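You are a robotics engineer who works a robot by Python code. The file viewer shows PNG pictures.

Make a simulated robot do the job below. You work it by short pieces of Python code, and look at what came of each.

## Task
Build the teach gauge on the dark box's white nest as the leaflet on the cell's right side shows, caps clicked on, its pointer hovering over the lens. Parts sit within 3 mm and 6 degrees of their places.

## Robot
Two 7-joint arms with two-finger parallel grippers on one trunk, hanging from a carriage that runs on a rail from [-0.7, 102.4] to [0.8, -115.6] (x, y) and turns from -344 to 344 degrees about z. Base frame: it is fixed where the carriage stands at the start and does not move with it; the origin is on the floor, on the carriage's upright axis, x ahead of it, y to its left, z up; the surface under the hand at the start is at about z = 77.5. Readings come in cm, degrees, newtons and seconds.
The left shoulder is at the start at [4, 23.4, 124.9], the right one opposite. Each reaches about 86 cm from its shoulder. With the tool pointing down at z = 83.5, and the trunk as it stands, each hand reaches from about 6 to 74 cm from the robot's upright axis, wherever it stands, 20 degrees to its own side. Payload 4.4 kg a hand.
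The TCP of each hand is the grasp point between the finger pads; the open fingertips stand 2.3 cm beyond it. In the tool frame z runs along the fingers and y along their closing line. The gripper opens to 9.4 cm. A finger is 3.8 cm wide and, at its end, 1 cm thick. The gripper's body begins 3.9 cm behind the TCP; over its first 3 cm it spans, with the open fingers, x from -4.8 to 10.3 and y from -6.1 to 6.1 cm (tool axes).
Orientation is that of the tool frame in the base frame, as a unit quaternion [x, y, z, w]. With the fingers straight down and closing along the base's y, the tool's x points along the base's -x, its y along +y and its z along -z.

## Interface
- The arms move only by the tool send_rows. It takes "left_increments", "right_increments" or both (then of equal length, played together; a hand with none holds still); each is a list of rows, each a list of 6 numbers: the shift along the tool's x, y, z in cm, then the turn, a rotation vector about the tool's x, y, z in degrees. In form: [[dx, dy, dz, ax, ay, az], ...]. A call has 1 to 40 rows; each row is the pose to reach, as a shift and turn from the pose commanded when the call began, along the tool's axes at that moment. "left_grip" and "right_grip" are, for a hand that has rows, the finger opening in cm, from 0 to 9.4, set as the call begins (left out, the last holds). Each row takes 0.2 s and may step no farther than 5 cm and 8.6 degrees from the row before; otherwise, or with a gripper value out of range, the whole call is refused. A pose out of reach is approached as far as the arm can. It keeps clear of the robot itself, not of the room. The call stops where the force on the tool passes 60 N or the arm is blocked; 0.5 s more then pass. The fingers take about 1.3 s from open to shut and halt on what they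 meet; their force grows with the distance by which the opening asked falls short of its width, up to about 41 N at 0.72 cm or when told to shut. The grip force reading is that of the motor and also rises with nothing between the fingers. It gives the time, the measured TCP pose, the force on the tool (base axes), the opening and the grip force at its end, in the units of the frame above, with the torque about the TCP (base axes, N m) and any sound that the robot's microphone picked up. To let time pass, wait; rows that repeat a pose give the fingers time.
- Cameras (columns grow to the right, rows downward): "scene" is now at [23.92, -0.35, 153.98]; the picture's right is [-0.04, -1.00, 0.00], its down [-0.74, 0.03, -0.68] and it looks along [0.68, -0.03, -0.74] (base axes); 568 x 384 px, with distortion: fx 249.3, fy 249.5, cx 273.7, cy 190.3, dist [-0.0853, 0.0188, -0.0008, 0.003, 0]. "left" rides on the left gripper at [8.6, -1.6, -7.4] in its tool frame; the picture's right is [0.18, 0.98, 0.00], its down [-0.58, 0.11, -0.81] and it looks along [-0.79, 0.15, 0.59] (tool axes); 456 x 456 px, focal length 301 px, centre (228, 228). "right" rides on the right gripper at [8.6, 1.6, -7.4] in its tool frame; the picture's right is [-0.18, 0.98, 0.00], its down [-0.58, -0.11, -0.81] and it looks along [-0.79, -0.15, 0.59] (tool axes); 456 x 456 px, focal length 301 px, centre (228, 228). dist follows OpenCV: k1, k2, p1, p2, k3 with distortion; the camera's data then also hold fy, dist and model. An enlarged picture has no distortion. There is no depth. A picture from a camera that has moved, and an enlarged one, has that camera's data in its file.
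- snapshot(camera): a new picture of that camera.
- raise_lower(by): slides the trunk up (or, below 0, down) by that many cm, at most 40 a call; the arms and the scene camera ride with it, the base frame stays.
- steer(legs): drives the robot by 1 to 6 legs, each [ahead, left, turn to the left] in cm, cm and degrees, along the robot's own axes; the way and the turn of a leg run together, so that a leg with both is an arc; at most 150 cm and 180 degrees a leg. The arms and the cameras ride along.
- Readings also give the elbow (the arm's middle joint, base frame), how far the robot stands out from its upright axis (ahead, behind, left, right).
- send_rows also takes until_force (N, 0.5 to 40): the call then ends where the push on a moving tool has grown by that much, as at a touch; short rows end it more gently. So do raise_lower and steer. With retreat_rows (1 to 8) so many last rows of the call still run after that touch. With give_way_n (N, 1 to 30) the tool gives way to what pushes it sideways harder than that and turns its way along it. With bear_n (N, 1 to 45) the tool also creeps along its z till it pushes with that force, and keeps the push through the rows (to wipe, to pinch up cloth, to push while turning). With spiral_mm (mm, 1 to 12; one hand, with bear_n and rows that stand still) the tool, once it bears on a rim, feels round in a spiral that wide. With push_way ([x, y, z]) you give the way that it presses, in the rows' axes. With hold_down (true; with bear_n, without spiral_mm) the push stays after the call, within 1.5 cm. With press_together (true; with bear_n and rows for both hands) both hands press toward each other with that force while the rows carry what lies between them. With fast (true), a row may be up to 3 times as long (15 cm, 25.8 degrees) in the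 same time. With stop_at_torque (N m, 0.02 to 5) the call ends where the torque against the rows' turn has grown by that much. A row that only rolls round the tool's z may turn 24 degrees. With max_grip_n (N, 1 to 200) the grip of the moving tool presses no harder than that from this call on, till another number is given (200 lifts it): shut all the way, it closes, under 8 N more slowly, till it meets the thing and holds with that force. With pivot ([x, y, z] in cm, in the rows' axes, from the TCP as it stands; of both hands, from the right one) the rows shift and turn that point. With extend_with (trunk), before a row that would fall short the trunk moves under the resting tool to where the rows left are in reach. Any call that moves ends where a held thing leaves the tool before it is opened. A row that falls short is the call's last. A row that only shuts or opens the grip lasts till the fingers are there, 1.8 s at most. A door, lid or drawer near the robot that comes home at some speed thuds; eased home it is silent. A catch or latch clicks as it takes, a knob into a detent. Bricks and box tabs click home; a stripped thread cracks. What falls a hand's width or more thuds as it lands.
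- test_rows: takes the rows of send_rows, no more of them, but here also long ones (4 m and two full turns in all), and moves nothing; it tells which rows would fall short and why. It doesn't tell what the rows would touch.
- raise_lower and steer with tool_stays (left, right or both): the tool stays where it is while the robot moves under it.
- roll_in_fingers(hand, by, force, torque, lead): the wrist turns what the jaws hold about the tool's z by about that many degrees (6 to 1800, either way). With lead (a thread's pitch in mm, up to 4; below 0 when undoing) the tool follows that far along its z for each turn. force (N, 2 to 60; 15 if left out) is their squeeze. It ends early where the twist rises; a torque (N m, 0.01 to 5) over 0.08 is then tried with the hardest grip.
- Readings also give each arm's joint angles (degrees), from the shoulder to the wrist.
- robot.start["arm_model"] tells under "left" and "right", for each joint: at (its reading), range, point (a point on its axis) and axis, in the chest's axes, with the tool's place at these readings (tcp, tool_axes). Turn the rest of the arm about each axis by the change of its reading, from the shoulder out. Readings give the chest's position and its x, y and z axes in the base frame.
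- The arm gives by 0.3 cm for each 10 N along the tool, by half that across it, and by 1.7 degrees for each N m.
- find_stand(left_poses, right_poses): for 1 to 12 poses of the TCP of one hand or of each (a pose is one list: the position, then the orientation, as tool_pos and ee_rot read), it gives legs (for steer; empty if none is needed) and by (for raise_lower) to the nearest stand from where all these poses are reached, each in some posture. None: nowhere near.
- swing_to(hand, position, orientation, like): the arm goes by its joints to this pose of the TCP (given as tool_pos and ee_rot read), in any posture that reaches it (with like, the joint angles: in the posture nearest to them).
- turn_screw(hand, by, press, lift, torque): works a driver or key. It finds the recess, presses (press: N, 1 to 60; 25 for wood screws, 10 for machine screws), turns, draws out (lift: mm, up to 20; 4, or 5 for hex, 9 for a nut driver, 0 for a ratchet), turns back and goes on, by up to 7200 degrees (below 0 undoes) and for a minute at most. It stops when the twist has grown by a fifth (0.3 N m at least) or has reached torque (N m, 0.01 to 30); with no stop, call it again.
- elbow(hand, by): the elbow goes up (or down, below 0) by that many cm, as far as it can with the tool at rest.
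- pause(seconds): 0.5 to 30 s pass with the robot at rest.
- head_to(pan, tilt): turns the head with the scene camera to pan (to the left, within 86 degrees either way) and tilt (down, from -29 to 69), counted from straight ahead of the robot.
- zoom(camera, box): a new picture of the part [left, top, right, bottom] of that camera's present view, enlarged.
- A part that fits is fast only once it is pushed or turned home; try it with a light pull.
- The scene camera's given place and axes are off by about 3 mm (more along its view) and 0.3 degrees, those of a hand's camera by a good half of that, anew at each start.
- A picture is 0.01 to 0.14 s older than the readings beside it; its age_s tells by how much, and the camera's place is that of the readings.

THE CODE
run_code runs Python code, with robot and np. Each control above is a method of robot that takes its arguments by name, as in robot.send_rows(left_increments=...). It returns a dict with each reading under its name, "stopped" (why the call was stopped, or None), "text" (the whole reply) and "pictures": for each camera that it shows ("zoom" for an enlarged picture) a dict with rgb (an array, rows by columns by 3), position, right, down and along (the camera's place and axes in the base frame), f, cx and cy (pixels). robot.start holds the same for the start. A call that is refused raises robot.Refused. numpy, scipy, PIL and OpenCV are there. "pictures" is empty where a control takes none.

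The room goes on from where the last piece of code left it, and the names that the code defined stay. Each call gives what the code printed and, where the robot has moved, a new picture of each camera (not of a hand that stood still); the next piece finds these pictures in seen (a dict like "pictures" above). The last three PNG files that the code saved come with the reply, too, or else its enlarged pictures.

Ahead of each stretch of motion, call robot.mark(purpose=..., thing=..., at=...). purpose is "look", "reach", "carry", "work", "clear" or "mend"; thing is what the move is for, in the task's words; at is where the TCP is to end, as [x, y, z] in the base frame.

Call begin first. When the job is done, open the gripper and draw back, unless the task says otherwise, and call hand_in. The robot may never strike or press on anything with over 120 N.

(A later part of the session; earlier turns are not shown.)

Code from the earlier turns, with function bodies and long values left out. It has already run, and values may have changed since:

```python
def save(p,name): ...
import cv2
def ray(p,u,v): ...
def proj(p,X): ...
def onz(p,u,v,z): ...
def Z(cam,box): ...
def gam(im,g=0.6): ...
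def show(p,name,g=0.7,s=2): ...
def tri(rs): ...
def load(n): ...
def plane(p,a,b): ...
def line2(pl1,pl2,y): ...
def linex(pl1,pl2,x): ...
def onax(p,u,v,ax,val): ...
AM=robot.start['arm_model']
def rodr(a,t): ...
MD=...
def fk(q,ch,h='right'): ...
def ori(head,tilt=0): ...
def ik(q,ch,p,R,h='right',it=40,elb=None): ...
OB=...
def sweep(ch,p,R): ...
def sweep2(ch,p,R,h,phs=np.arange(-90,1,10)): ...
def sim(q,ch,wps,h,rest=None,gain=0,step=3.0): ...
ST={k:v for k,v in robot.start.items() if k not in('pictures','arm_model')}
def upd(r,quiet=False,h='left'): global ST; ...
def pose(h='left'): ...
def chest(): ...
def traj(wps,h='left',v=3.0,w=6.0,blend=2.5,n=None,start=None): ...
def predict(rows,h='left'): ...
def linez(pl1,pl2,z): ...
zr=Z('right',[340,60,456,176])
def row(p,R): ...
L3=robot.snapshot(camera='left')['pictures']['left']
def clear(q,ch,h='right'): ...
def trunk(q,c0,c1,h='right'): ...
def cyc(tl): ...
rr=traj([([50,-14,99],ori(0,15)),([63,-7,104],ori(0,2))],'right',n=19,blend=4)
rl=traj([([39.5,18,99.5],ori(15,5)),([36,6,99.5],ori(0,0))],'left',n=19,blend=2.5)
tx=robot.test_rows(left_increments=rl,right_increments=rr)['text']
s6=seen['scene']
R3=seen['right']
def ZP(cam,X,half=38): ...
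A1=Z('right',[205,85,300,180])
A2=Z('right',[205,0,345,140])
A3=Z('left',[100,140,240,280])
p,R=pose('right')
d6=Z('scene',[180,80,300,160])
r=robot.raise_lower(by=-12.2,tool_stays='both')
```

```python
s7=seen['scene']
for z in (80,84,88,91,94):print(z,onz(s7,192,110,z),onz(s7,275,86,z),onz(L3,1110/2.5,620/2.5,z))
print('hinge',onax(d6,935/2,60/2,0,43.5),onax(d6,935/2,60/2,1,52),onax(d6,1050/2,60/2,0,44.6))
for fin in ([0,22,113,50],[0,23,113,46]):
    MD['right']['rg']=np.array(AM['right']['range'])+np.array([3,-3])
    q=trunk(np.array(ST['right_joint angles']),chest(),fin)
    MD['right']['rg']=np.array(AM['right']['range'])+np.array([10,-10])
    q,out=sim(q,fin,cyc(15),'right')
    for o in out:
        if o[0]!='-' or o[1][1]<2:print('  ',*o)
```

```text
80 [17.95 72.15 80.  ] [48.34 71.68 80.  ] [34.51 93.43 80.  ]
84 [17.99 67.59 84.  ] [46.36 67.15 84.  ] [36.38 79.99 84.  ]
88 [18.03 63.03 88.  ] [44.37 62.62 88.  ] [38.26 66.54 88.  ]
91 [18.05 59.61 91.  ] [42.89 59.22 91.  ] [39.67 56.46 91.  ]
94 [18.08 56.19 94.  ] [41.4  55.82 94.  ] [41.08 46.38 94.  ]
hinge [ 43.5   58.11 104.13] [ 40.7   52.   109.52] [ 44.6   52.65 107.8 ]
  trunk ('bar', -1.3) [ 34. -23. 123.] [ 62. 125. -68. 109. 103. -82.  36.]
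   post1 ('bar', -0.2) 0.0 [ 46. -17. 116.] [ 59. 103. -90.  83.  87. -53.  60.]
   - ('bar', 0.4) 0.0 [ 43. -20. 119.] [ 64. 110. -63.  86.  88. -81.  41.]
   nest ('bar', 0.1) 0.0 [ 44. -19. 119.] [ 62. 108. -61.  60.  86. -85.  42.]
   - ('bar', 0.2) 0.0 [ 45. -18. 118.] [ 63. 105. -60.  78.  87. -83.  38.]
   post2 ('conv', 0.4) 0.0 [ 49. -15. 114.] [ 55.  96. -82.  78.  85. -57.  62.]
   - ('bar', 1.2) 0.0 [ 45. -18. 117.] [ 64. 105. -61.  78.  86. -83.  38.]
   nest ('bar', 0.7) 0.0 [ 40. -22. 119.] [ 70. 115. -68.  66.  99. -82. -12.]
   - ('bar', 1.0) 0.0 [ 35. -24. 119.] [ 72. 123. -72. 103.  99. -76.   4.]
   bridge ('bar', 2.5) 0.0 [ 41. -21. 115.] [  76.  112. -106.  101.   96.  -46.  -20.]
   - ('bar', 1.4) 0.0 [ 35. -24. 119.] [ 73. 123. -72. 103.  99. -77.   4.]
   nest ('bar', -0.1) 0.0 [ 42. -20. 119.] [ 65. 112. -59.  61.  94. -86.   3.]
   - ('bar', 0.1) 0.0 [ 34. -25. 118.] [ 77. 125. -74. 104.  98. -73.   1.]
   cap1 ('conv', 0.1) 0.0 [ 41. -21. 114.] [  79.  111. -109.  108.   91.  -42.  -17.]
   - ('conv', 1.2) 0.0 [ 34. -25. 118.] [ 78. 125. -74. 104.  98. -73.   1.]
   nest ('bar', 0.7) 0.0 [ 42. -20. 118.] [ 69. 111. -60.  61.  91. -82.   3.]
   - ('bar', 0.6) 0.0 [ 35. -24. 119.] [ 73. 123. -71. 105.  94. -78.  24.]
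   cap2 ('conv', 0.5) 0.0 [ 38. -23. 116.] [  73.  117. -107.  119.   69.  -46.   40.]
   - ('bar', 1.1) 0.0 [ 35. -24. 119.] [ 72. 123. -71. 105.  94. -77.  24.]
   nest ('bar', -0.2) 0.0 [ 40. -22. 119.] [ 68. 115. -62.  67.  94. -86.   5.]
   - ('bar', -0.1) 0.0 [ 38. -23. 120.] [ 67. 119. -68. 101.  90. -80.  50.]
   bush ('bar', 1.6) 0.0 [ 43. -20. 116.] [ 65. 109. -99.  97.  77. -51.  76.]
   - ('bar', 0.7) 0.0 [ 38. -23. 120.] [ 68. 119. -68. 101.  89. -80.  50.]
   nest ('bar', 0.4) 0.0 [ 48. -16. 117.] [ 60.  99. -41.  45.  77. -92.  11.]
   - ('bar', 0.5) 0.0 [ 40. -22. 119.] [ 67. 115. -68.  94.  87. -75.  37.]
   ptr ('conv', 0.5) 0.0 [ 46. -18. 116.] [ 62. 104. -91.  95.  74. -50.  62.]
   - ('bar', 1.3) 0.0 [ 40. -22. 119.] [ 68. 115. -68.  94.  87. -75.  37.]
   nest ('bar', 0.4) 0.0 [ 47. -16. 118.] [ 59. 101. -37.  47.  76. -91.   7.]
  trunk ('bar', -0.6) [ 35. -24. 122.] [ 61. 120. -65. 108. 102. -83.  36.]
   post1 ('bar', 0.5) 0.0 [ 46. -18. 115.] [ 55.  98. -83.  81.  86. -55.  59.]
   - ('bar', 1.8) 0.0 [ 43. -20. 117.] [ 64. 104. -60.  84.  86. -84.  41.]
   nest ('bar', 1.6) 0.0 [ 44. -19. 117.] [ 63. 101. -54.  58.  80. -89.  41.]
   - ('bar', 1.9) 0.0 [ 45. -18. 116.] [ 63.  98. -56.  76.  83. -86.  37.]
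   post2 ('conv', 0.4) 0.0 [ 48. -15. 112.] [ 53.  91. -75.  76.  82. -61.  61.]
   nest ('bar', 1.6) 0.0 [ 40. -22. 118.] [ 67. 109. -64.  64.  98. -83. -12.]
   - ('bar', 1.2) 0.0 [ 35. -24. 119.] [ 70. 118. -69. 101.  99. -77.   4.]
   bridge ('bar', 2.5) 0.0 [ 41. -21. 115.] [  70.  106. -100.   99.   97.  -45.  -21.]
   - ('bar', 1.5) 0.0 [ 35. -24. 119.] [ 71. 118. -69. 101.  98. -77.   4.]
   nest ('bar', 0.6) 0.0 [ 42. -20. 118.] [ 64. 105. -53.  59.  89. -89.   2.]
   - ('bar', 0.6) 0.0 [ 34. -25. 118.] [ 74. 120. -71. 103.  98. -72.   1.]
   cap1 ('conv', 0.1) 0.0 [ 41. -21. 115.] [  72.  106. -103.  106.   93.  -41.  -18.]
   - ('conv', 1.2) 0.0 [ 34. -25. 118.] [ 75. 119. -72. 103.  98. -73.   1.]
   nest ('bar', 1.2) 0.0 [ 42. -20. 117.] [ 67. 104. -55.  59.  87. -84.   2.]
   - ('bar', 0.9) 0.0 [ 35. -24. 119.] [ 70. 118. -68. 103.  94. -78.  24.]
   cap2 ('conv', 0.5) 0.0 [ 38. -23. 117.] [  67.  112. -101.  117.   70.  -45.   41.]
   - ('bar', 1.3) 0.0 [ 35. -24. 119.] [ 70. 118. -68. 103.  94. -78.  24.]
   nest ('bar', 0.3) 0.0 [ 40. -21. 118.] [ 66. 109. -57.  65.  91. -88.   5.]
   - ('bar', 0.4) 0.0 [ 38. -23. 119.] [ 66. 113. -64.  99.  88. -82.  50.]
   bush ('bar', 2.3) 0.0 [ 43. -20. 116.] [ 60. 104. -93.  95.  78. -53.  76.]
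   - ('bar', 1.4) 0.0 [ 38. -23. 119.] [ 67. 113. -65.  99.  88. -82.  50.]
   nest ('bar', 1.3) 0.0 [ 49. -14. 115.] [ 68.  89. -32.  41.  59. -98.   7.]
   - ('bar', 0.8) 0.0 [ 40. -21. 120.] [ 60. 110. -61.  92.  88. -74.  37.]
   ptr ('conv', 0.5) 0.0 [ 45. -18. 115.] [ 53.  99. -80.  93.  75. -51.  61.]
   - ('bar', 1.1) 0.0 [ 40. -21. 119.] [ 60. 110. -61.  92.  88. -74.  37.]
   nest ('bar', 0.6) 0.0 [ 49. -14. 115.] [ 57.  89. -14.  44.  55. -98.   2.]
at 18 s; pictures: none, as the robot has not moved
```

```python
OB['door']=([17.5,59,89],[45,63,200])
MD['right']['rg']=np.array(AM['right']['range'])+np.array([3,-3])
q=trunk(np.array(ST['right_joint angles']),chest(),[0,-1.4,113,47])
MD['right']['rg']=np.array(AM['right']['range'])+np.array([10,-10])
cl=[min(clear(ST['left_joint angles'],[0,-1.4,113,H],'left').items(),key=lambda x:x[1]) for H in range(-3,48,5)];print(cl)
if min(c[1] for c in cl)>2:
    robot.mark(purpose='reach',thing='stand for tray and nest',at=[63,-7,104])
    r=robot.steer(legs=[[0,0,50]],tool_stays='right');upd(r);upd(r,h='right');print(chest())
```

```text
trunk ('rpost', 5.2) [ 50. -36. 113.] [  63.   87.  -50.  113.   92. -102.   73.]
[('cable', 3.1), ('cable', 4.1), ('cable', 6.3), ('door', 7.5), ('door', 5.3), ('door', 3.4), ('door', 2.9), ('door', 5.2), ('conv', 8.6), ('conv', 8.6), ('conv', 8.6)]
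t=25.3 left p=[17.5  30.98 99.35] hd=49.8 tilt=0.5 roll=-0.1 F=[0.4, -0.8, 0.3] M=[-0.02, 0.01, 0.02] w=9.41 g=0.0 elb=[-4.34, 53.17, 105.43] q=[75.2, 31.6, -68.3, 131.8, 89.2, -108.6, 100.9] stop=None
    ['stops so far: 1']
t=25.3 right p=[ 63.17  -7.32 103.88] hd=-0.1 tilt=1.9 roll=0.1 F=[0.4, 0.9, 0.0] M=[0.0, 0.03, 0.01] w=9.39 g=0.0 elb=[50.28, -36.73, 111.77] q=[55.7, 86.2, -41.7, 113.0, 91.7, -103.0, 72.7] stop=None
    ['stops so far: 1']
[-0.02, -1.56, 112.67, 46.7]
at 25 s; pictures: scene, left
```

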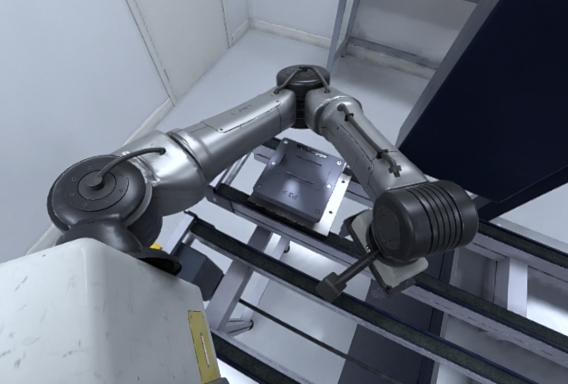

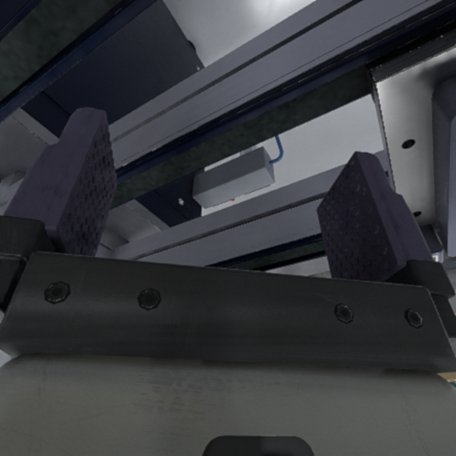

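```python
s8=seen['scene'];L5=seen['left'];print(s8['position'])
print('door',tri([ray(s7,192,110),ray(s8,398,146)]),onz(s8,398,146,90.4))
for uv,z in [((155,247),90),((190,215),89),((205,270),85),((324,236),91),((286,139),93.5),((252,190),93.5),((317,222),93.5)]:print(uv,onz(s8,*uv,z))
e8=Z('scene',[120,190,260,310]);show(e8,'a.png',0.7,2)
e9=Z('scene',[225,125,375,250]);show(e9,'b.png',0.7,2)
print(tri([ray(s8,324,236),ray(L5,375,82)]))
```

```text
[  8.11  15.9  139.98]
door (array([18.65, 65.91, 87.43]), [1.606, 1.606]) [18.89 65.04 90.4 ]
(155, 247) [-19.92  16.79  90.  ]
(190, 215) [-17.94  26.31  89.  ]
(205, 270) [-9.59 17.95 85.  ]
(324, 236) [10.33 34.39 91.  ]
(286, 139) [-6.5  51.75 93.5 ]
(252, 190) [-7.09 36.08 93.5 ]
(317, 222) [ 7.92 35.52 93.5 ]
(array([10.37, 34.36, 91.16]), [0.049, 0.049])
at 25 s; pictures: a.png, b.png
```

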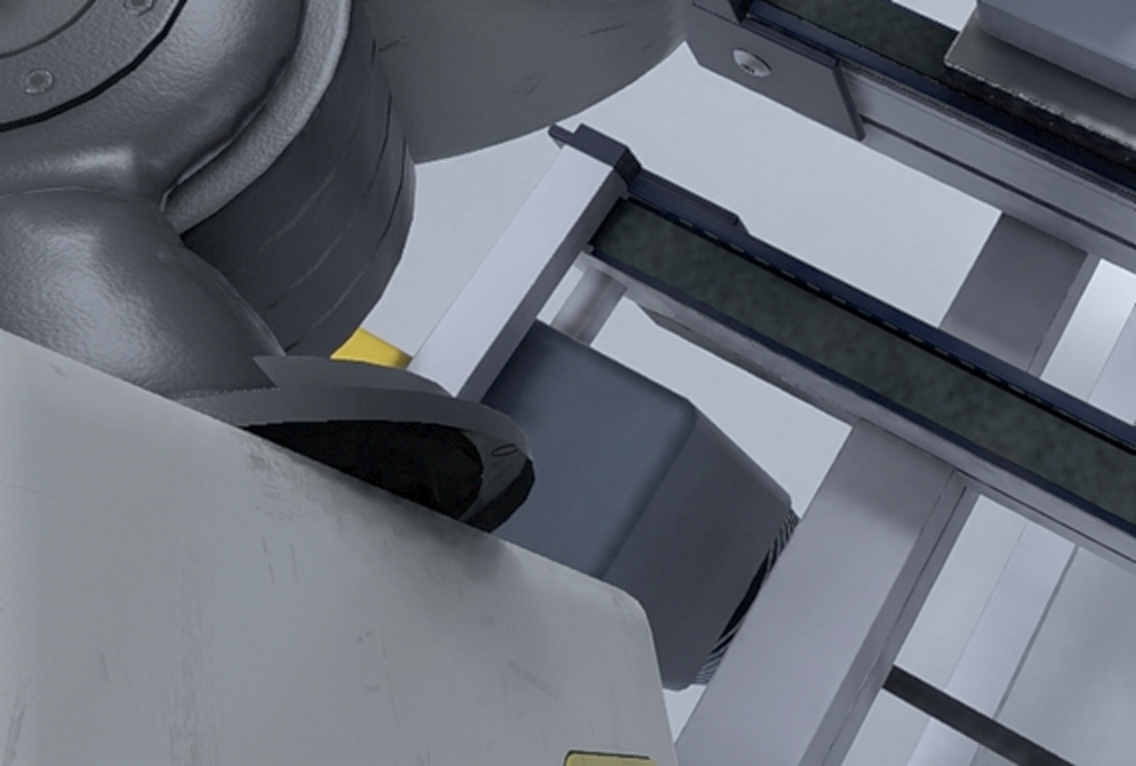

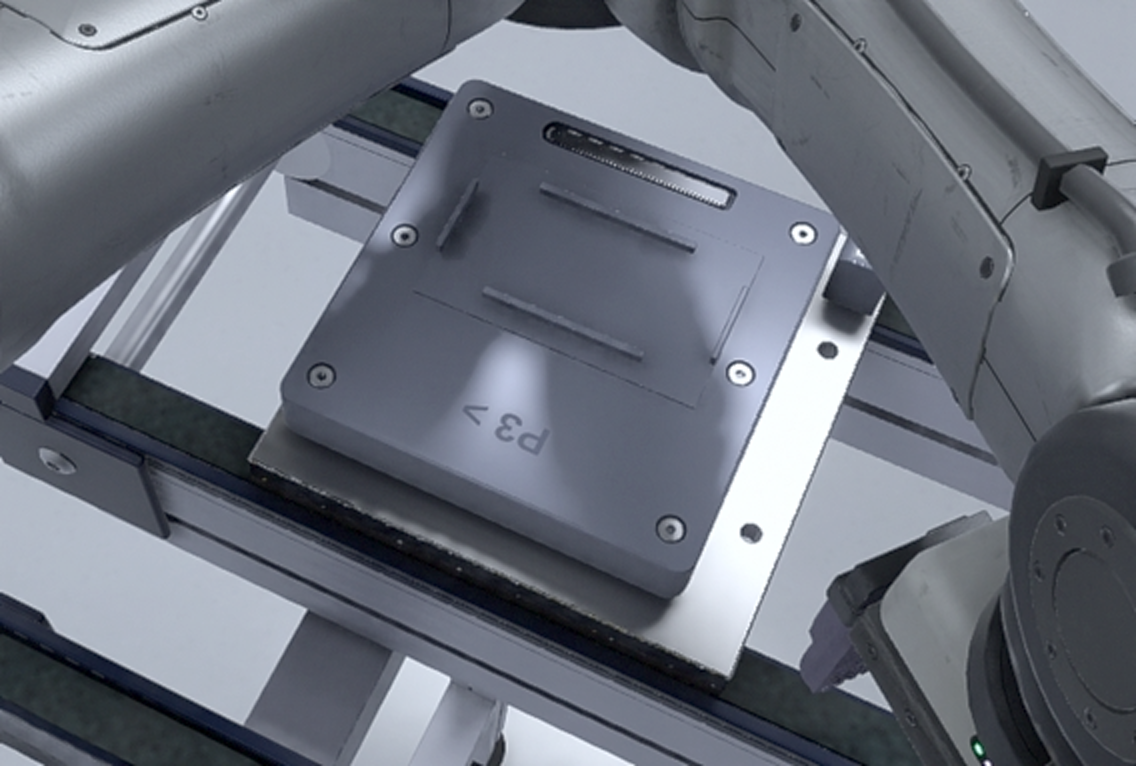

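```python
OB['door']=([17.5,59.5,89],[45,63,200])
for tgt,hd in [([67,-5,98],-20),([69,-6,97],-20)]:
    c0=chest();q,out=sim(np.array(ST['right_joint angles']),c0,[('a',tgt,ori(hd,15))],'right');print(out)
    MD['right']['rg']=np.array(AM['right']['range'])+np.array([3,-3])
    fin=[0,23,112.7,46.7];q=trunk(q,c0,fin)
    MD['right']['rg']=np.array(AM['right']['range'])+np.array([10,-10])
    q,out=sim(q,fin,cyc(15)[:8],'right')
    for o in out:print('  ',*o)
rl=traj([([4,36,100],ori(65,0))],'left',n=10);predict(rl,'left')
```

```text
[('a', ('rpost', 5.7), np.float64(0.0), array([ 52., -34., 109.]), array([ 52.,  80., -46., 112.,  72., -99.,  93.]))]
  trunk ('bar', -1.0) [ 38. -21. 124.] [ 49. 118. -67. 110.  88. -64.  66.]
   post1 ('bar', -0.5) 0.0 [ 46. -17. 115.] [ 46. 100. -76.  81.  88. -53.  59.]
   - ('bar', -0.1) 0.0 [ 43. -19. 119.] [ 53. 107. -54.  84.  90. -80.  41.]
   nest ('bar', -0.3) 0.0 [ 44. -19. 119.] [ 50. 105. -50.  58.  88. -85.  41.]
   - ('bar', -0.1) 0.0 [ 45. -18. 117.] [ 51. 101. -48.  76.  87. -83.  37.]
   post2 ('conv', 0.4) 0.0 [ 48. -15. 113.] [ 43.  92. -66.  76.  83. -60.  61.]
   - ('bar', 1.3) 0.0 [ 45. -18. 117.] [ 52. 101. -49.  76.  87. -83.  37.]
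   nest ('bar', 0.0) 0.0 [ 40. -21. 120.] [ 59. 112. -62.  64. 104. -79. -13.]
   - ('bar', -0.6) 0.0 [ 35. -24. 122.] [ 62. 121. -66. 101. 103. -72.   3.]
[('a', ('rpost', 5.5), np.float64(0.0), array([ 52., -34., 109.]), array([ 51.,  81., -47., 108.,  71., -97.,  90.]))]
  trunk ('bar', -1.2) [ 39. -21. 123.] [ 47. 116. -67. 106.  89. -63.  63.]
   post1 ('bar', -0.8) 0.0 [ 46. -17. 116.] [ 44. 100. -75.  81.  88. -53.  59.]
   - ('bar', -0.4) 0.0 [ 43. -19. 120.] [ 51. 107. -53.  84.  91. -79.  41.]
   nest ('bar', -0.6) 0.0 [ 44. -18. 119.] [ 48. 105. -49.  58.  89. -84.  41.]
   - ('bar', -0.4) 0.0 [ 45. -18. 118.] [ 49. 102. -47.  76.  88. -82.  37.]
   post2 ('conv', 0.4) 0.0 [ 48. -15. 113.] [ 41.  92. -65.  76.  83. -60.  61.]
   - ('bar', 1.0) 0.0 [ 45. -18. 118.] [ 50. 101. -47.  76.  87. -83.  37.]
   nest ('bar', -0.3) 0.0 [ 40. -21. 120.] [ 58. 112. -62.  64. 105. -79. -13.]
   - ('bar', -0.9) 0.0 [ 35. -23. 122.] [ 60. 121. -65. 101. 104. -71.   2.]
pred left [-19.31  50.11 130.53] [ 136.1   47.2 -137.   134.   111.9  -65.7   86.2] ('conv', 10.2) 7.19
at 25 s; pictures: none, as the robot has not moved
```

```python
rl=traj([([14,41,100.5],ori(66,0)),([5.6,48.3,100.5],ori(82,0))],'left',n=11);a=predict(rl,'left')
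rr=traj([([68,-5.5,97],ori(-20,15))],'right',n=11);b=predict(rr,'right')
tx=robot.test_rows(left_increments=rl,right_increments=rr)['text'];print(tx)
if tx.startswith('every') and min(a[1],b[1])>3:
    robot.mark(purpose='reach',thing='first post',at=[68,-5.5,97])
    r=robot.send_rows(left_increments=rl,right_increments=rr);upd(r);upd(r,h='right')
```

```text
pred left [-25.94  53.02 109.45] [  75.8   65.4  -65.6  127.2   92.2 -102.7   96.1] ('conv', 10.3) 0.0
pred right [ 51.75 -34.16 109.17] [ 51.2  80.8 -46.8 109.8  71.1 -97.1  91.5] ('rpost', 5.0) 0.0
every row is in reach
t=27.9 left p=[  5.7   48.36 100.6 ] hd=82.0 tilt=-0.2 roll=-0.2 F=[-0.3, -0.7, -0.5] M=[0.02, -0.01, -0.05] w=9.41 g=0.2 elb=[-26.16, 53.18, 111.09] q=[81.8, 66.5, -73.1, 127.5, 93.3, -99.4, 96.3] stop=None
    ["left joints allow a turn about the tool's z of: [260.0, -70.0]", "right joints allow a turn about the tool's z of: [80.0, -260.0]", 'stops so far: 1']
t=27.9 right p=[67.89 -5.39 96.95] hd=-20.0 tilt=15.1 roll=0.2 F=[0.0, 0.3, 0.8] M=[0.0, 0.03, -0.02] w=9.39 g=0.1 elb=[51.78, -34.41, 109.4] q=[50.7, 80.6, -46.6, 110.1, 70.7, -96.7, 91.7] stop=None
    ["left joints allow a turn about the tool's z of: [260.0, -70.0]", "right joints allow a turn about the tool's z of: [80.0, -260.0]", 'stops so far: 1']
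at 28 s; pictures: scene, right, left
```

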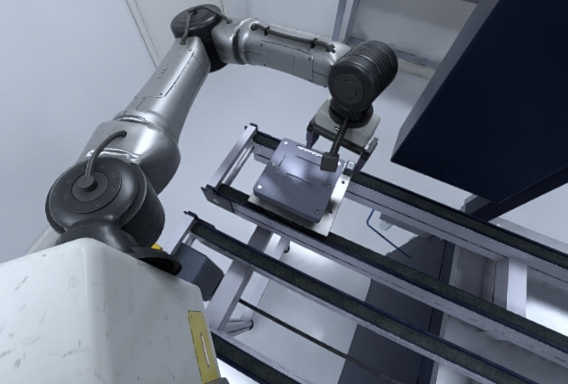

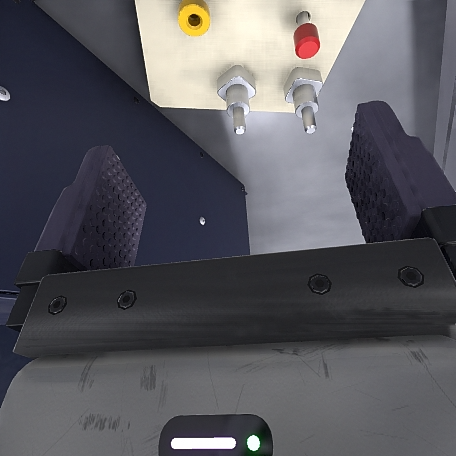

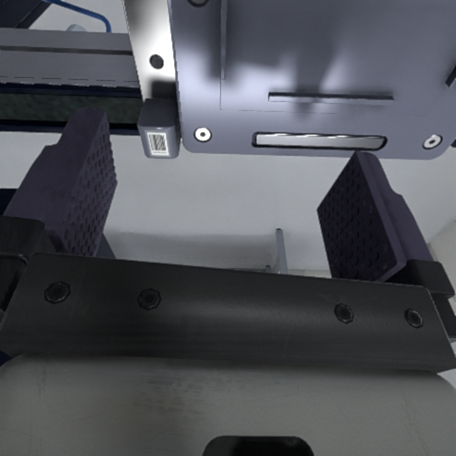

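```python
s9=seen['scene'];R4=seen['right']
print('door',tri([ray(s7,192,110),ray(s9,391,160)]))
B1=Z('right',[205,55,285,140]);show(B1,'a.png',1,2.5)
B2=Z('right',[265,55,345,140]);show(B2,'b.png',1,2.5)
B3=Z('right',[170,0,330,160]);show(B3,'c.png',1,2.5)
B4=Z('right',[270,0,346,76]);B5=Z('right',[160,0,236,76])
p,R=pose('right');print(np.round(R.T@(R4['position']-p),3).tolist())
c0=chest();q0=np.array(ST['right_joint angles']);x,Rx,P,_=fk(q0,c0)
for dz in (3,4,5,6):
    q,e=ik(q0,c0,x,Rx,elb=P[3]+[0,0,dz],it=60);print(dz,fk(q,c0)[2][3]-P[3],q.round(0))
    fin=[0,23,112.7,46.7];q=trunk(q,c0,fin)
    q,out=sim(q,fin,cyc(15),'right');print([(o[0],o[1],o[3][2],o[4][0]) for o in out if o[0]!='-'])
```

```text
door (array([18.07, 59.02, 91.53]), [0.017, 0.017])
[8.739, 1.538, -7.538]
3 [ 0.07 -0.21  3.  ] [ 82.  83. -82. 110.  74. -91.  93.]
  trunk ('bar', 4.7) [ 38. -23. 115.] [ 81. 113. -85. 109.  79. -79.  64.]
[('post1', ('box', 3.5), np.float64(113.0), np.float64(78.0)), ('nest', ('bar', 4.7), np.float64(114.0), np.float64(87.0)), ('post2', ('conv', 0.4), np.float64(112.0), np.float64(74.0)), ('nest', ('bar', 4.7), np.float64(114.0), np.float64(89.0)), ('bridge', ('box', 3.8), np.float64(111.0), np.float64(92.0)), ('nest', ('bar', 3.9), np.float64(114.0), np.float64(88.0)), ('cap1', ('conv', 0.1), np.float64(111.0), np.float64(94.0)), ('nest', ('bar', 4.1), np.float64(114.0), np.float64(90.0)), ('cap2', ('conv', 0.5), np.float64(112.0), np.float64(90.0)), ('nest', ('bar', 3.4), np.float64(114.0), np.float64(88.0)), ('bush', ('box', 3.5), np.float64(113.0), np.float64(84.0)), ('nest', ('bar', 4.5), np.float64(115.0), np.float64(92.0)), ('ptr', ('conv', 0.5), np.float64(113.0), np.float64(76.0)), ('nest', ('bar', 3.9), np.float64(115.0), np.float64(89.0))]
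4 [ 0.08 -0.2   4.  ] [ 95.  83. -96. 110.  75. -90.  94.]
  trunk ('bar', 5.3) [ 38. -23. 111.] [ 96. 113. -94. 109.  75. -85.  62.]
[('post1', ('box', 3.1), np.float64(111.0), np.float64(94.0)), ('nest', ('bar', 6.2), np.float64(113.0), np.float64(103.0)), ('post2', ('conv', 0.4), np.float64(112.0), np.float64(89.0)), ('nest', ('bar', 6.4), np.float64(111.0), np.float64(105.0)), ('bridge', ('box', 3.8), np.float64(107.0), np.float64(108.0)), ('nest', ('bar', 5.5), np.float64(113.0), np.float64(104.0)), ('cap1', ('conv', 0.1), np.float64(107.0), np.float64(109.0)), ('nest', ('bar', 5.7), np.float64(112.0), np.float64(105.0)), ('cap2', ('conv', 0.5), np.float64(107.0), np.float64(105.0)), ('nest', ('bar', 5.0), np.float64(112.0), np.float64(103.0)), ('bush', ('box', 3.2), np.float64(110.0), np.float64(100.0)), ('nest', ('bar', 4.5), np.float64(115.0), np.float64(105.0)), ('ptr', ('conv', 0.5), np.float64(111.0), np.float64(92.0)), ('nest', ('bar', 4.3), np.float64(115.0), np.float64(105.0))]
5 [ 0.08 -0.16  5.01] [ 108.   82. -110.  110.   76.  -88.   94.]
  trunk ('bar', 4.3) [ 38. -23. 108.] [ 111.  114. -102.  109.   71.  -92.   60.]
[('post1', ('box', 2.4), np.float64(109.0), np.float64(110.0)), ('nest', ('bar', 7.3), np.float64(112.0), np.float64(118.0)), ('post2', ('conv', 0.4), np.float64(111.0), np.float64(103.0)), ('nest', ('bar', 7.7), np.float64(110.0), np.float64(119.0)), ('bridge', ('box', 4.0), np.float64(103.0), np.float64(122.0)), ('nest', ('bar', 6.6), np.float64(111.0), np.float64(119.0)), ('cap1', ('conv', 0.1), np.float64(102.0), np.float64(124.0)), ('nest', ('bar', 6.8), np.float64(111.0), np.float64(119.0)), ('cap2', ('conv', 0.5), np.float64(102.0), np.float64(118.0)), ('nest', ('bar', 6.1), np.float64(111.0), np.float64(116.0)), ('bush', ('box', 3.1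), np.float64(106.0), np.float64(115.0)), ('nest', ('bar', 4.5), np.float64(115.0), np.float64(118.0)), ('ptr', ('conv', 0.5), np.float64(109.0), np.float64(107.0)), ('nest', ('bar', 4.4), np.float64(115.0), np.float64(118.0))]
6 [ 0.07 -0.09  6.01] [ 119.   82. -122.  110.   77.  -86.   95.]
  trunk ('bar', 3.3) [ 38. -22. 105.] [ 122.  115. -108.  109.   68.  -97.   58.]
[('post1', ('box', 1.7), np.float64(107.0), np.float64(125.0)), ('nest', ('bar', 8.2), np.float64(111.0), np.float64(129.0)), ('post2', ('conv', 0.4), np.float64(111.0), np.float64(115.0)), ('nest', ('box', 8.2), np.float64(108.0), np.float64(130.0)), ('bridge', ('box', 4.0), np.float64(101.0), np.float64(127.0)), ('nest', ('bar', 6.7), np.float64(111.0), np.float64(121.0)), ('cap1', ('conv', 0.1), np.float64(102.0), np.float64(126.0)), ('nest', ('bar', 6.9), np.float64(111.0), np.float64(121.0)), ('cap2', ('conv', 0.5), np.float64(101.0), np.float64(121.0)), ('nest', ('bar', 6.2), np.float64(111.0), np.float64(117.0)), ('bush', ('box', 3.2), np.float64(106.0), np.float64(117.0)), ('nest', ('bar', 4.5), np.float64(115.0), np.float64(118.0)), ('ptr', ('conv', 0.5), np.float64(109.0), np.float64(108.0)), ('nest', ('bar', 4.4), np.float64(115.0), np.float64(119.0))]
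at 28 s; pictures: a.png, b.png, c.png
```

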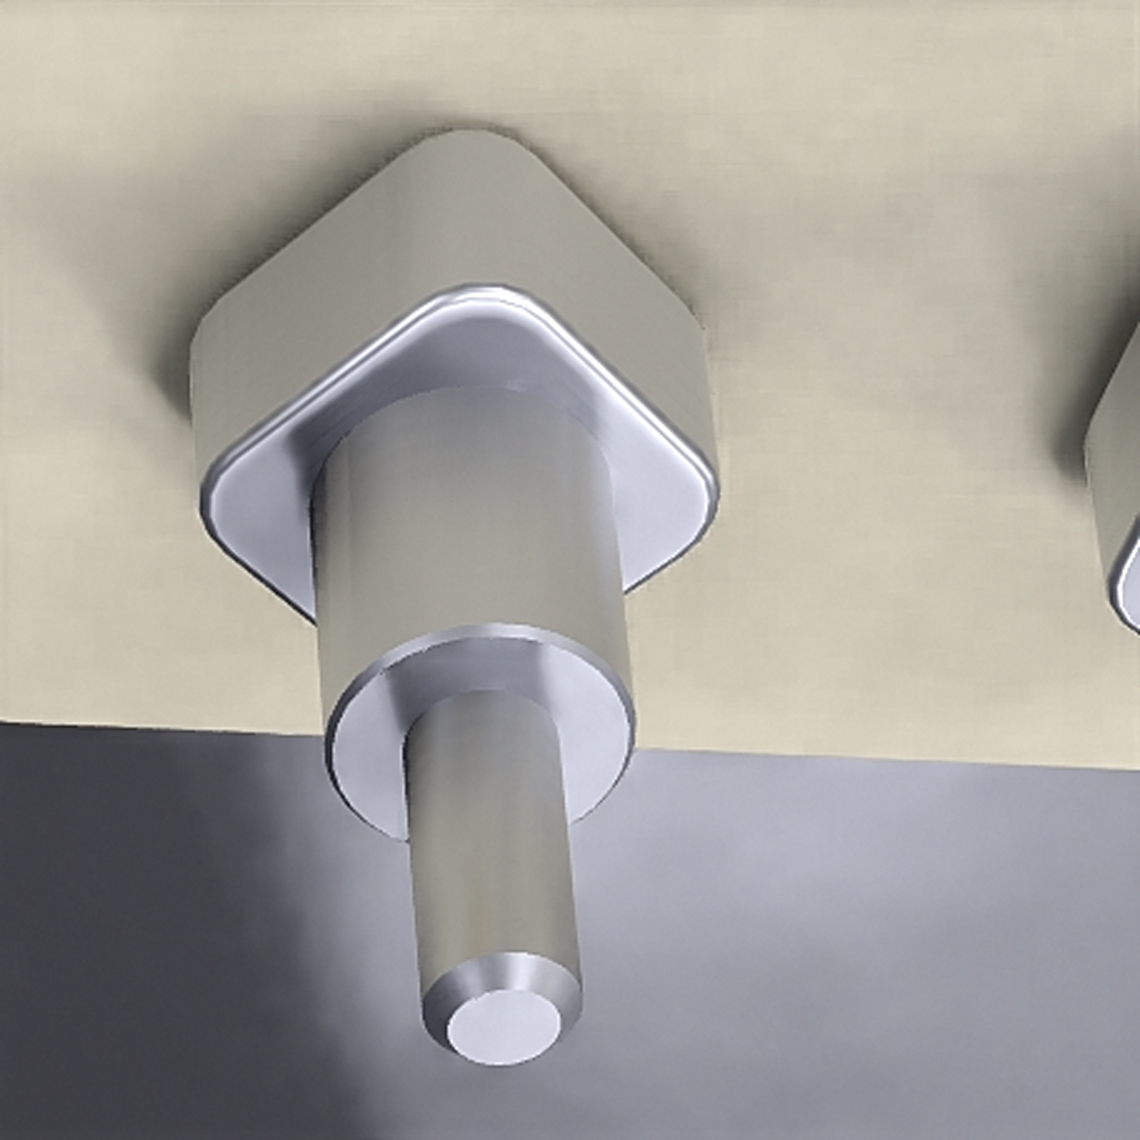

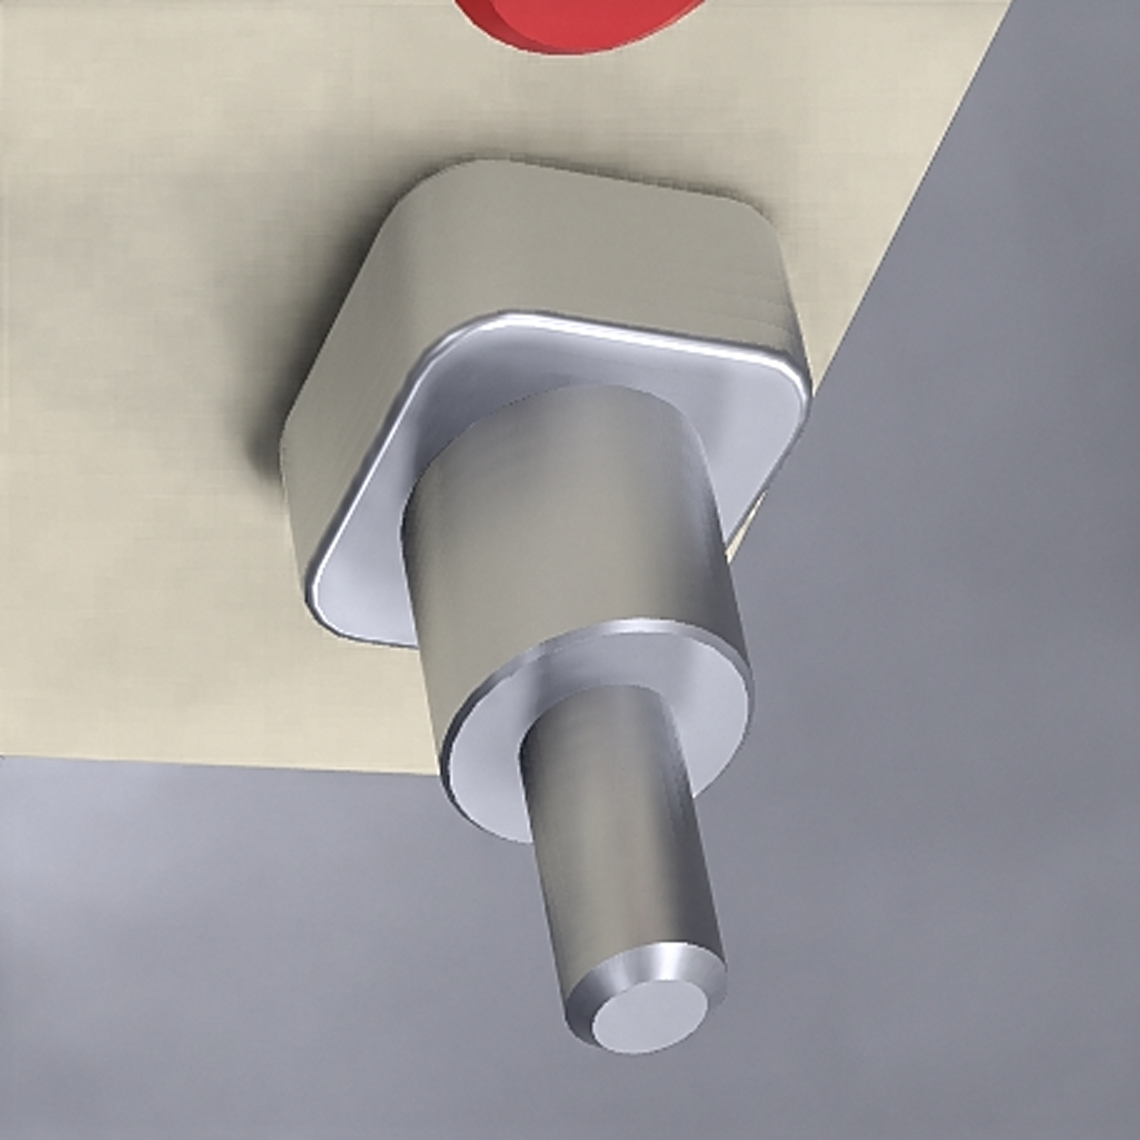

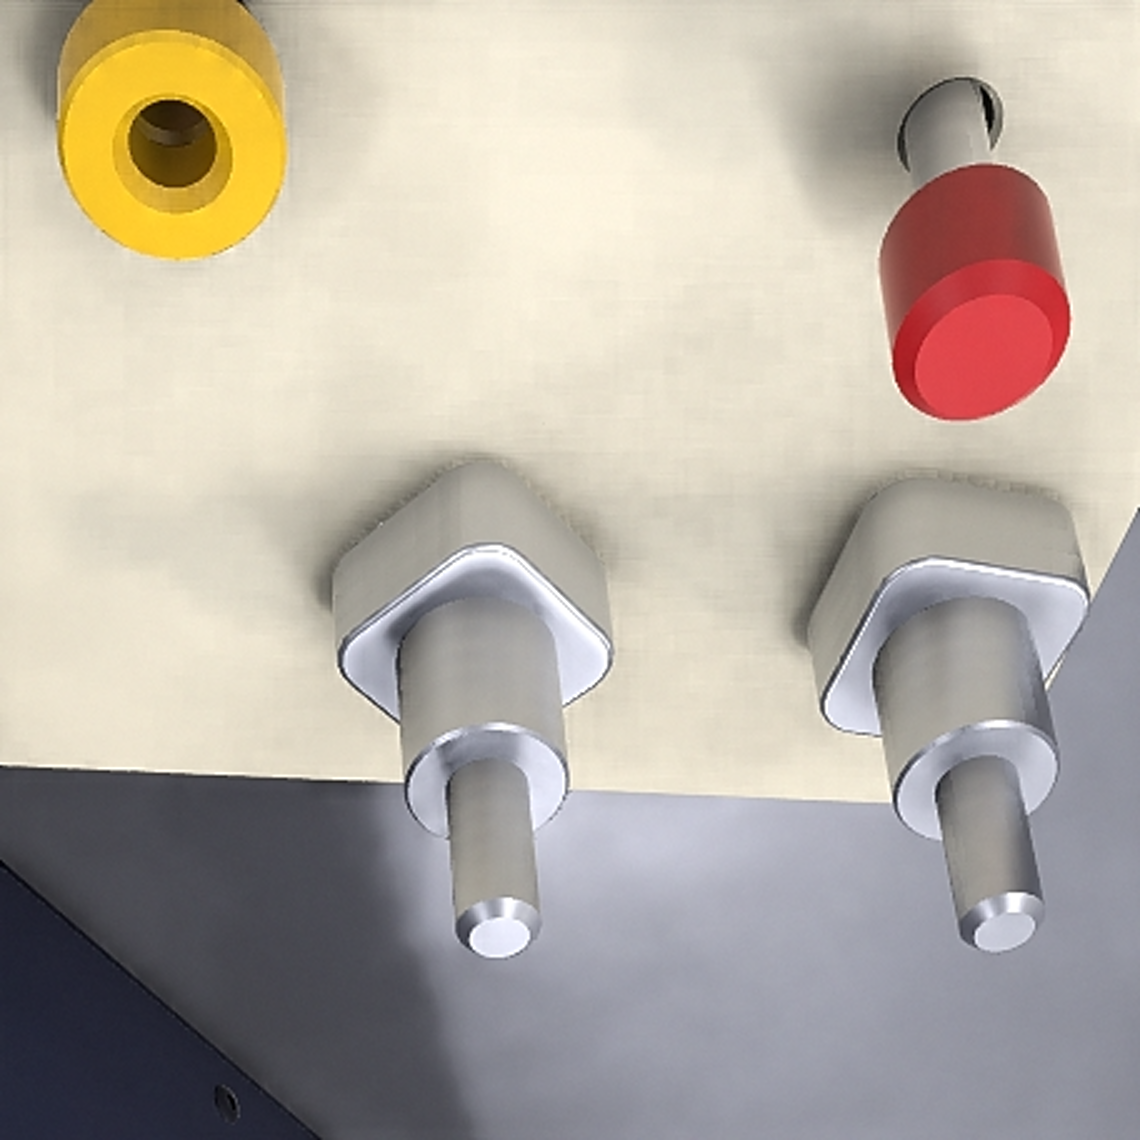

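```python
robot.mark(purpose='reach',thing='stand for tray and nest',at=[68,-5.5,97])
r=robot.elbow(hand='right',by=3.6);upd(r,h='right')
if 76<ST['right_joint angles'][0]<108 and not r['stopped']:
    r=robot.steer(legs=[[17.7,16.9,0]],tool_stays='right');upd(r,h='right');print(chest())
    robot.mark(purpose='look',thing='white nest',at=[68,-5.5,97])
    r=robot.head_to(pan=-84,tilt=52);upd(r,True)
```

```text
t=29.6 right p=[67.9  -5.41 96.97] hd=-20.0 tilt=15.1 roll=0.2 F=[-0.9, 0.5, 0.0] M=[0.02, -0.01, -0.01] w=9.39 g=0.1 elb=[51.89, -34.26, 112.38] q=[77.4, 82.7, -77.0, 110.1, 73.6, -91.7, 93.2] stop=None
    ['stops so far: 1']
t=35.3 right p=[67.86 -5.23 96.94] hd=-20.0 tilt=15.0 roll=0.2 F=[0.4, 0.3, -0.1] M=[0.02, -0.02, 0.01] w=9.39 g=0.1 elb=[37.71, -22.8, 116.74] q=[74.9, 113.2, -82.1, 107.9, 80.3, -75.4, 63.9] stop=None
    ['stops so far: 1']
[-0.16, 23.16, 113.17, 46.4]
at 38 s; pictures: scene, left
```

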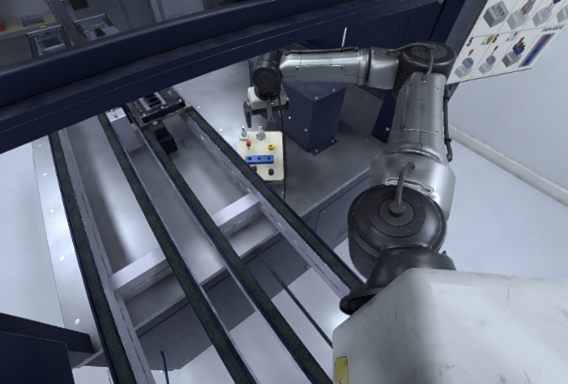

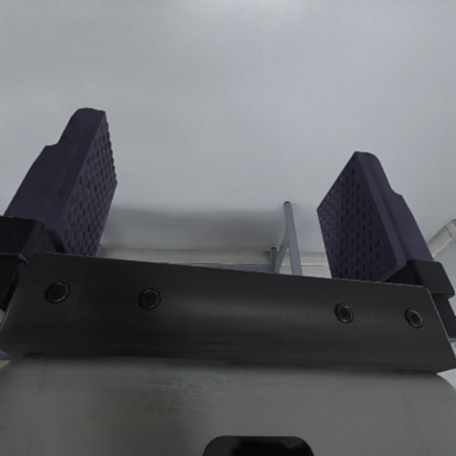

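```python
from scipy.ndimage import map_coordinates, gaussian_filter
R5=robot.snapshot(camera='right')['pictures']['right'];print(R4['position'],R5['position'],R4['along'].tolist(),R5['along'].tolist())
C1=Z('right',[205,55,285,140]);C2=Z('right',[265,55,345,140])
def blob(p,seed,tol=14):
    im=cv2.GaussianBlur(p['rgb'],(0,0),1.0);m=np.zeros((im.shape[0]+2,im.shape[1]+2),np.uint8)
    cv2.floodFill(im.copy(),m,(int(seed[0]),int(seed[1])),0,(tol,)*3,(tol,)*3,4|cv2.FLOODFILL_FIXED_RANGE|cv2.FLOODFILL_MASK_ONLY|(1<<8))
    v,u=np.nonzero(m[1:-1,1:-1]);return u.mean(),v.mean(),len(u)
for nm,a,b,Bv,Cv in [('post1',(332,833),(504,1027),B1,C1),('post2',(896,1003),(650,1016),B2,C2)]:
    ua=blob(A1,np.array(a)/2.5);ub=blob(Bv,np.array(b)/2.5)
    X,e=tri([ray(A1,*ua[:2]),ray(Bv,*ub[:2])]);pc=proj(Cv,onz(Bv,*ub[:2],X[2]))[0];uc=blob(Cv,pc);print(nm,X,e,ua,ub,uc,pc,Bv['f'])
print('ptr',tri([ray(A1,*blob(A1,(1033/2.5,335/2.5),8)[:2]),ray(B3,*blob(B3,(984/2.5,356/2.5),8)[:2])]))
print('bush',tri([ray(A2,158/2.5,585/2.5),ray(B3,173/2.5,154/2.5),ray(zr,315,246.5)]))
s10=seen['scene'];print(s10['position'])
T10=ZP('scene',[73,-5,82],32);show(T10,'a.png',1,2.5)
q,out=sim(np.array(ST['right_joint angles']),chest(),cyc(15),'right')
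for o in out:print('  ',*o)
```

```text
[ 58.63  -0.41 101.95] [ 58.74  -0.41 101.98] [0.8138, -0.4516, -0.3658] [0.8139, -0.451, -0.3661]
post1 [76.93 -8.94 85.5 ] [0.04, 0.04] (np.float64(133.50087873462215), np.float64(330.84358523725837), 569) (np.float64(202.4348623853211), np.float64(408.1064220183486), 1090) (np.float64(195.06349206349208), np.float64(410.0859010270775), 1071) [198.91 403.17] 1612.5
post2 [80.08 -3.94 85.54] [0.035, 0.035] (np.float64(358.2266401590457), np.float64(398.934393638171), 503) (np.float64(259.13058419243987), np.float64(402.74828178694156), 1164) (np.float64(251.51291184327692), np.float64(405.4381121994657), 1123) [256.75 398.58] 1612.5
ptr (array([74.66, -2.24, 83.2 ]), [0.028, 0.028])
bush (array([70.15, -8.54, 80.97]), [0.032, 0.053, 0.021])
[ 16.8   30.18 141.5 ]
   post1 ('box', 3.5) 0.0 [ 45. -18. 114.] [ 72.  98. -97.  80.  83. -57.  58.]
   - ('box', 3.5) 0.0 [ 43. -19. 115.] [ 81. 102. -72.  84.  81. -89.  40.]
   nest ('bar', 3.7) 0.0 [ 44. -18. 115.] [ 81. 100. -65.  57.  73. -93.  39.]
   - ('bar', 3.7) 0.0 [ 45. -17. 115.] [ 81.  98. -70.  75.  79. -89.  36.]
   post2 ('conv', 0.4) 0.0 [ 48. -14. 112.] [ 68.  91. -91.  76.  82. -60.  61.]
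   - ('conv', 2.5) 0.0 [ 45. -17. 115.] [ 81.  98. -70.  75.  79. -89.  36.]
   nest ('bar', 3.8) 0.0 [ 40. -21. 115.] [ 84. 108. -70.  64.  89. -89. -12.]
   - ('bar', 3.4) 0.0 [ 35. -24. 115.] [ 86. 116. -76. 101.  93. -85.   4.]
   bridge ('box', 4.0) 0.0 [ 40. -22. 113.] [  86.  108. -111.   99.   93.  -50.  -21.]
   - ('bar', 3.5) 0.0 [ 35. -24. 115.] [ 87. 116. -76. 101.  92. -85.   4.]
   nest ('bar', 2.9) 0.0 [ 43. -20. 115.] [ 82. 103. -61.  59.  80. -94.   1.]
   - ('bar', 2.8) 0.0 [ 34. -25. 114.] [ 88. 118. -78. 103.  93. -80.   1.]
   cap1 ('conv', 0.1) 0.0 [ 40. -22. 112.] [  88.  108. -114.  106.   90.  -46.  -18.]
   - ('conv', 1.2) 0.0 [ 34. -25. 114.] [ 89. 118. -78. 103.  92. -81.   1.]
   nest ('bar', 3.2) 0.0 [ 43. -19. 115.] [ 84. 102. -63.  59.  79. -89.   1.]
   - ('bar', 3.0) 0.0 [ 36. -24. 115.] [ 86. 116. -76. 103.  88. -86.  24.]
   cap2 ('conv', 0.5) 0.0 [ 37. -24. 113.] [  83.  114. -112.  117.   69.  -51.   37.]
   - ('conv', 1.7) 0.0 [ 36. -24. 115.] [ 86. 116. -76. 103.  88. -86.  24.]
   nest ('bar', 2.4) 0.0 [ 41. -21. 116.] [ 83. 106. -63.  64.  82. -94.   4.]
   - ('bar', 2.5) 0.0 [ 38. -23. 115.] [ 83. 111. -74.  99.  83. -89.  49.]
   bush ('box', 3.9) 0.0 [ 42. -21. 114.] [  77.  105. -106.   95.   75.  -57.   74.]
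   - ('bar', 3.7) 0.0 [ 38. -23. 115.] [ 83. 111. -74.  99.  83. -89.  49.]
   nest ('bar', 3.7) 0.0 [ 49. -14. 115.] [ 86.  90. -52.  41.  60. -97.   6.]
   - ('bar', 3.3) 0.0 [ 40. -21. 116.] [ 78. 108. -71.  92.  82. -81.  36.]
   ptr ('conv', 0.5) 0.0 [ 45. -18. 114.] [ 70.  99. -95.  93.  73. -53.  59.]
   - ('conv', 2.7) 0.0 [ 40. -21. 116.] [ 78. 108. -72.  92.  82. -81.  36.]
   nest ('bar', 3.0) 0.0 [ 48. -14. 115.] [ 83.  90. -41.  44.  56. -97.   2.]
at 38 s; pictures: a.png
```

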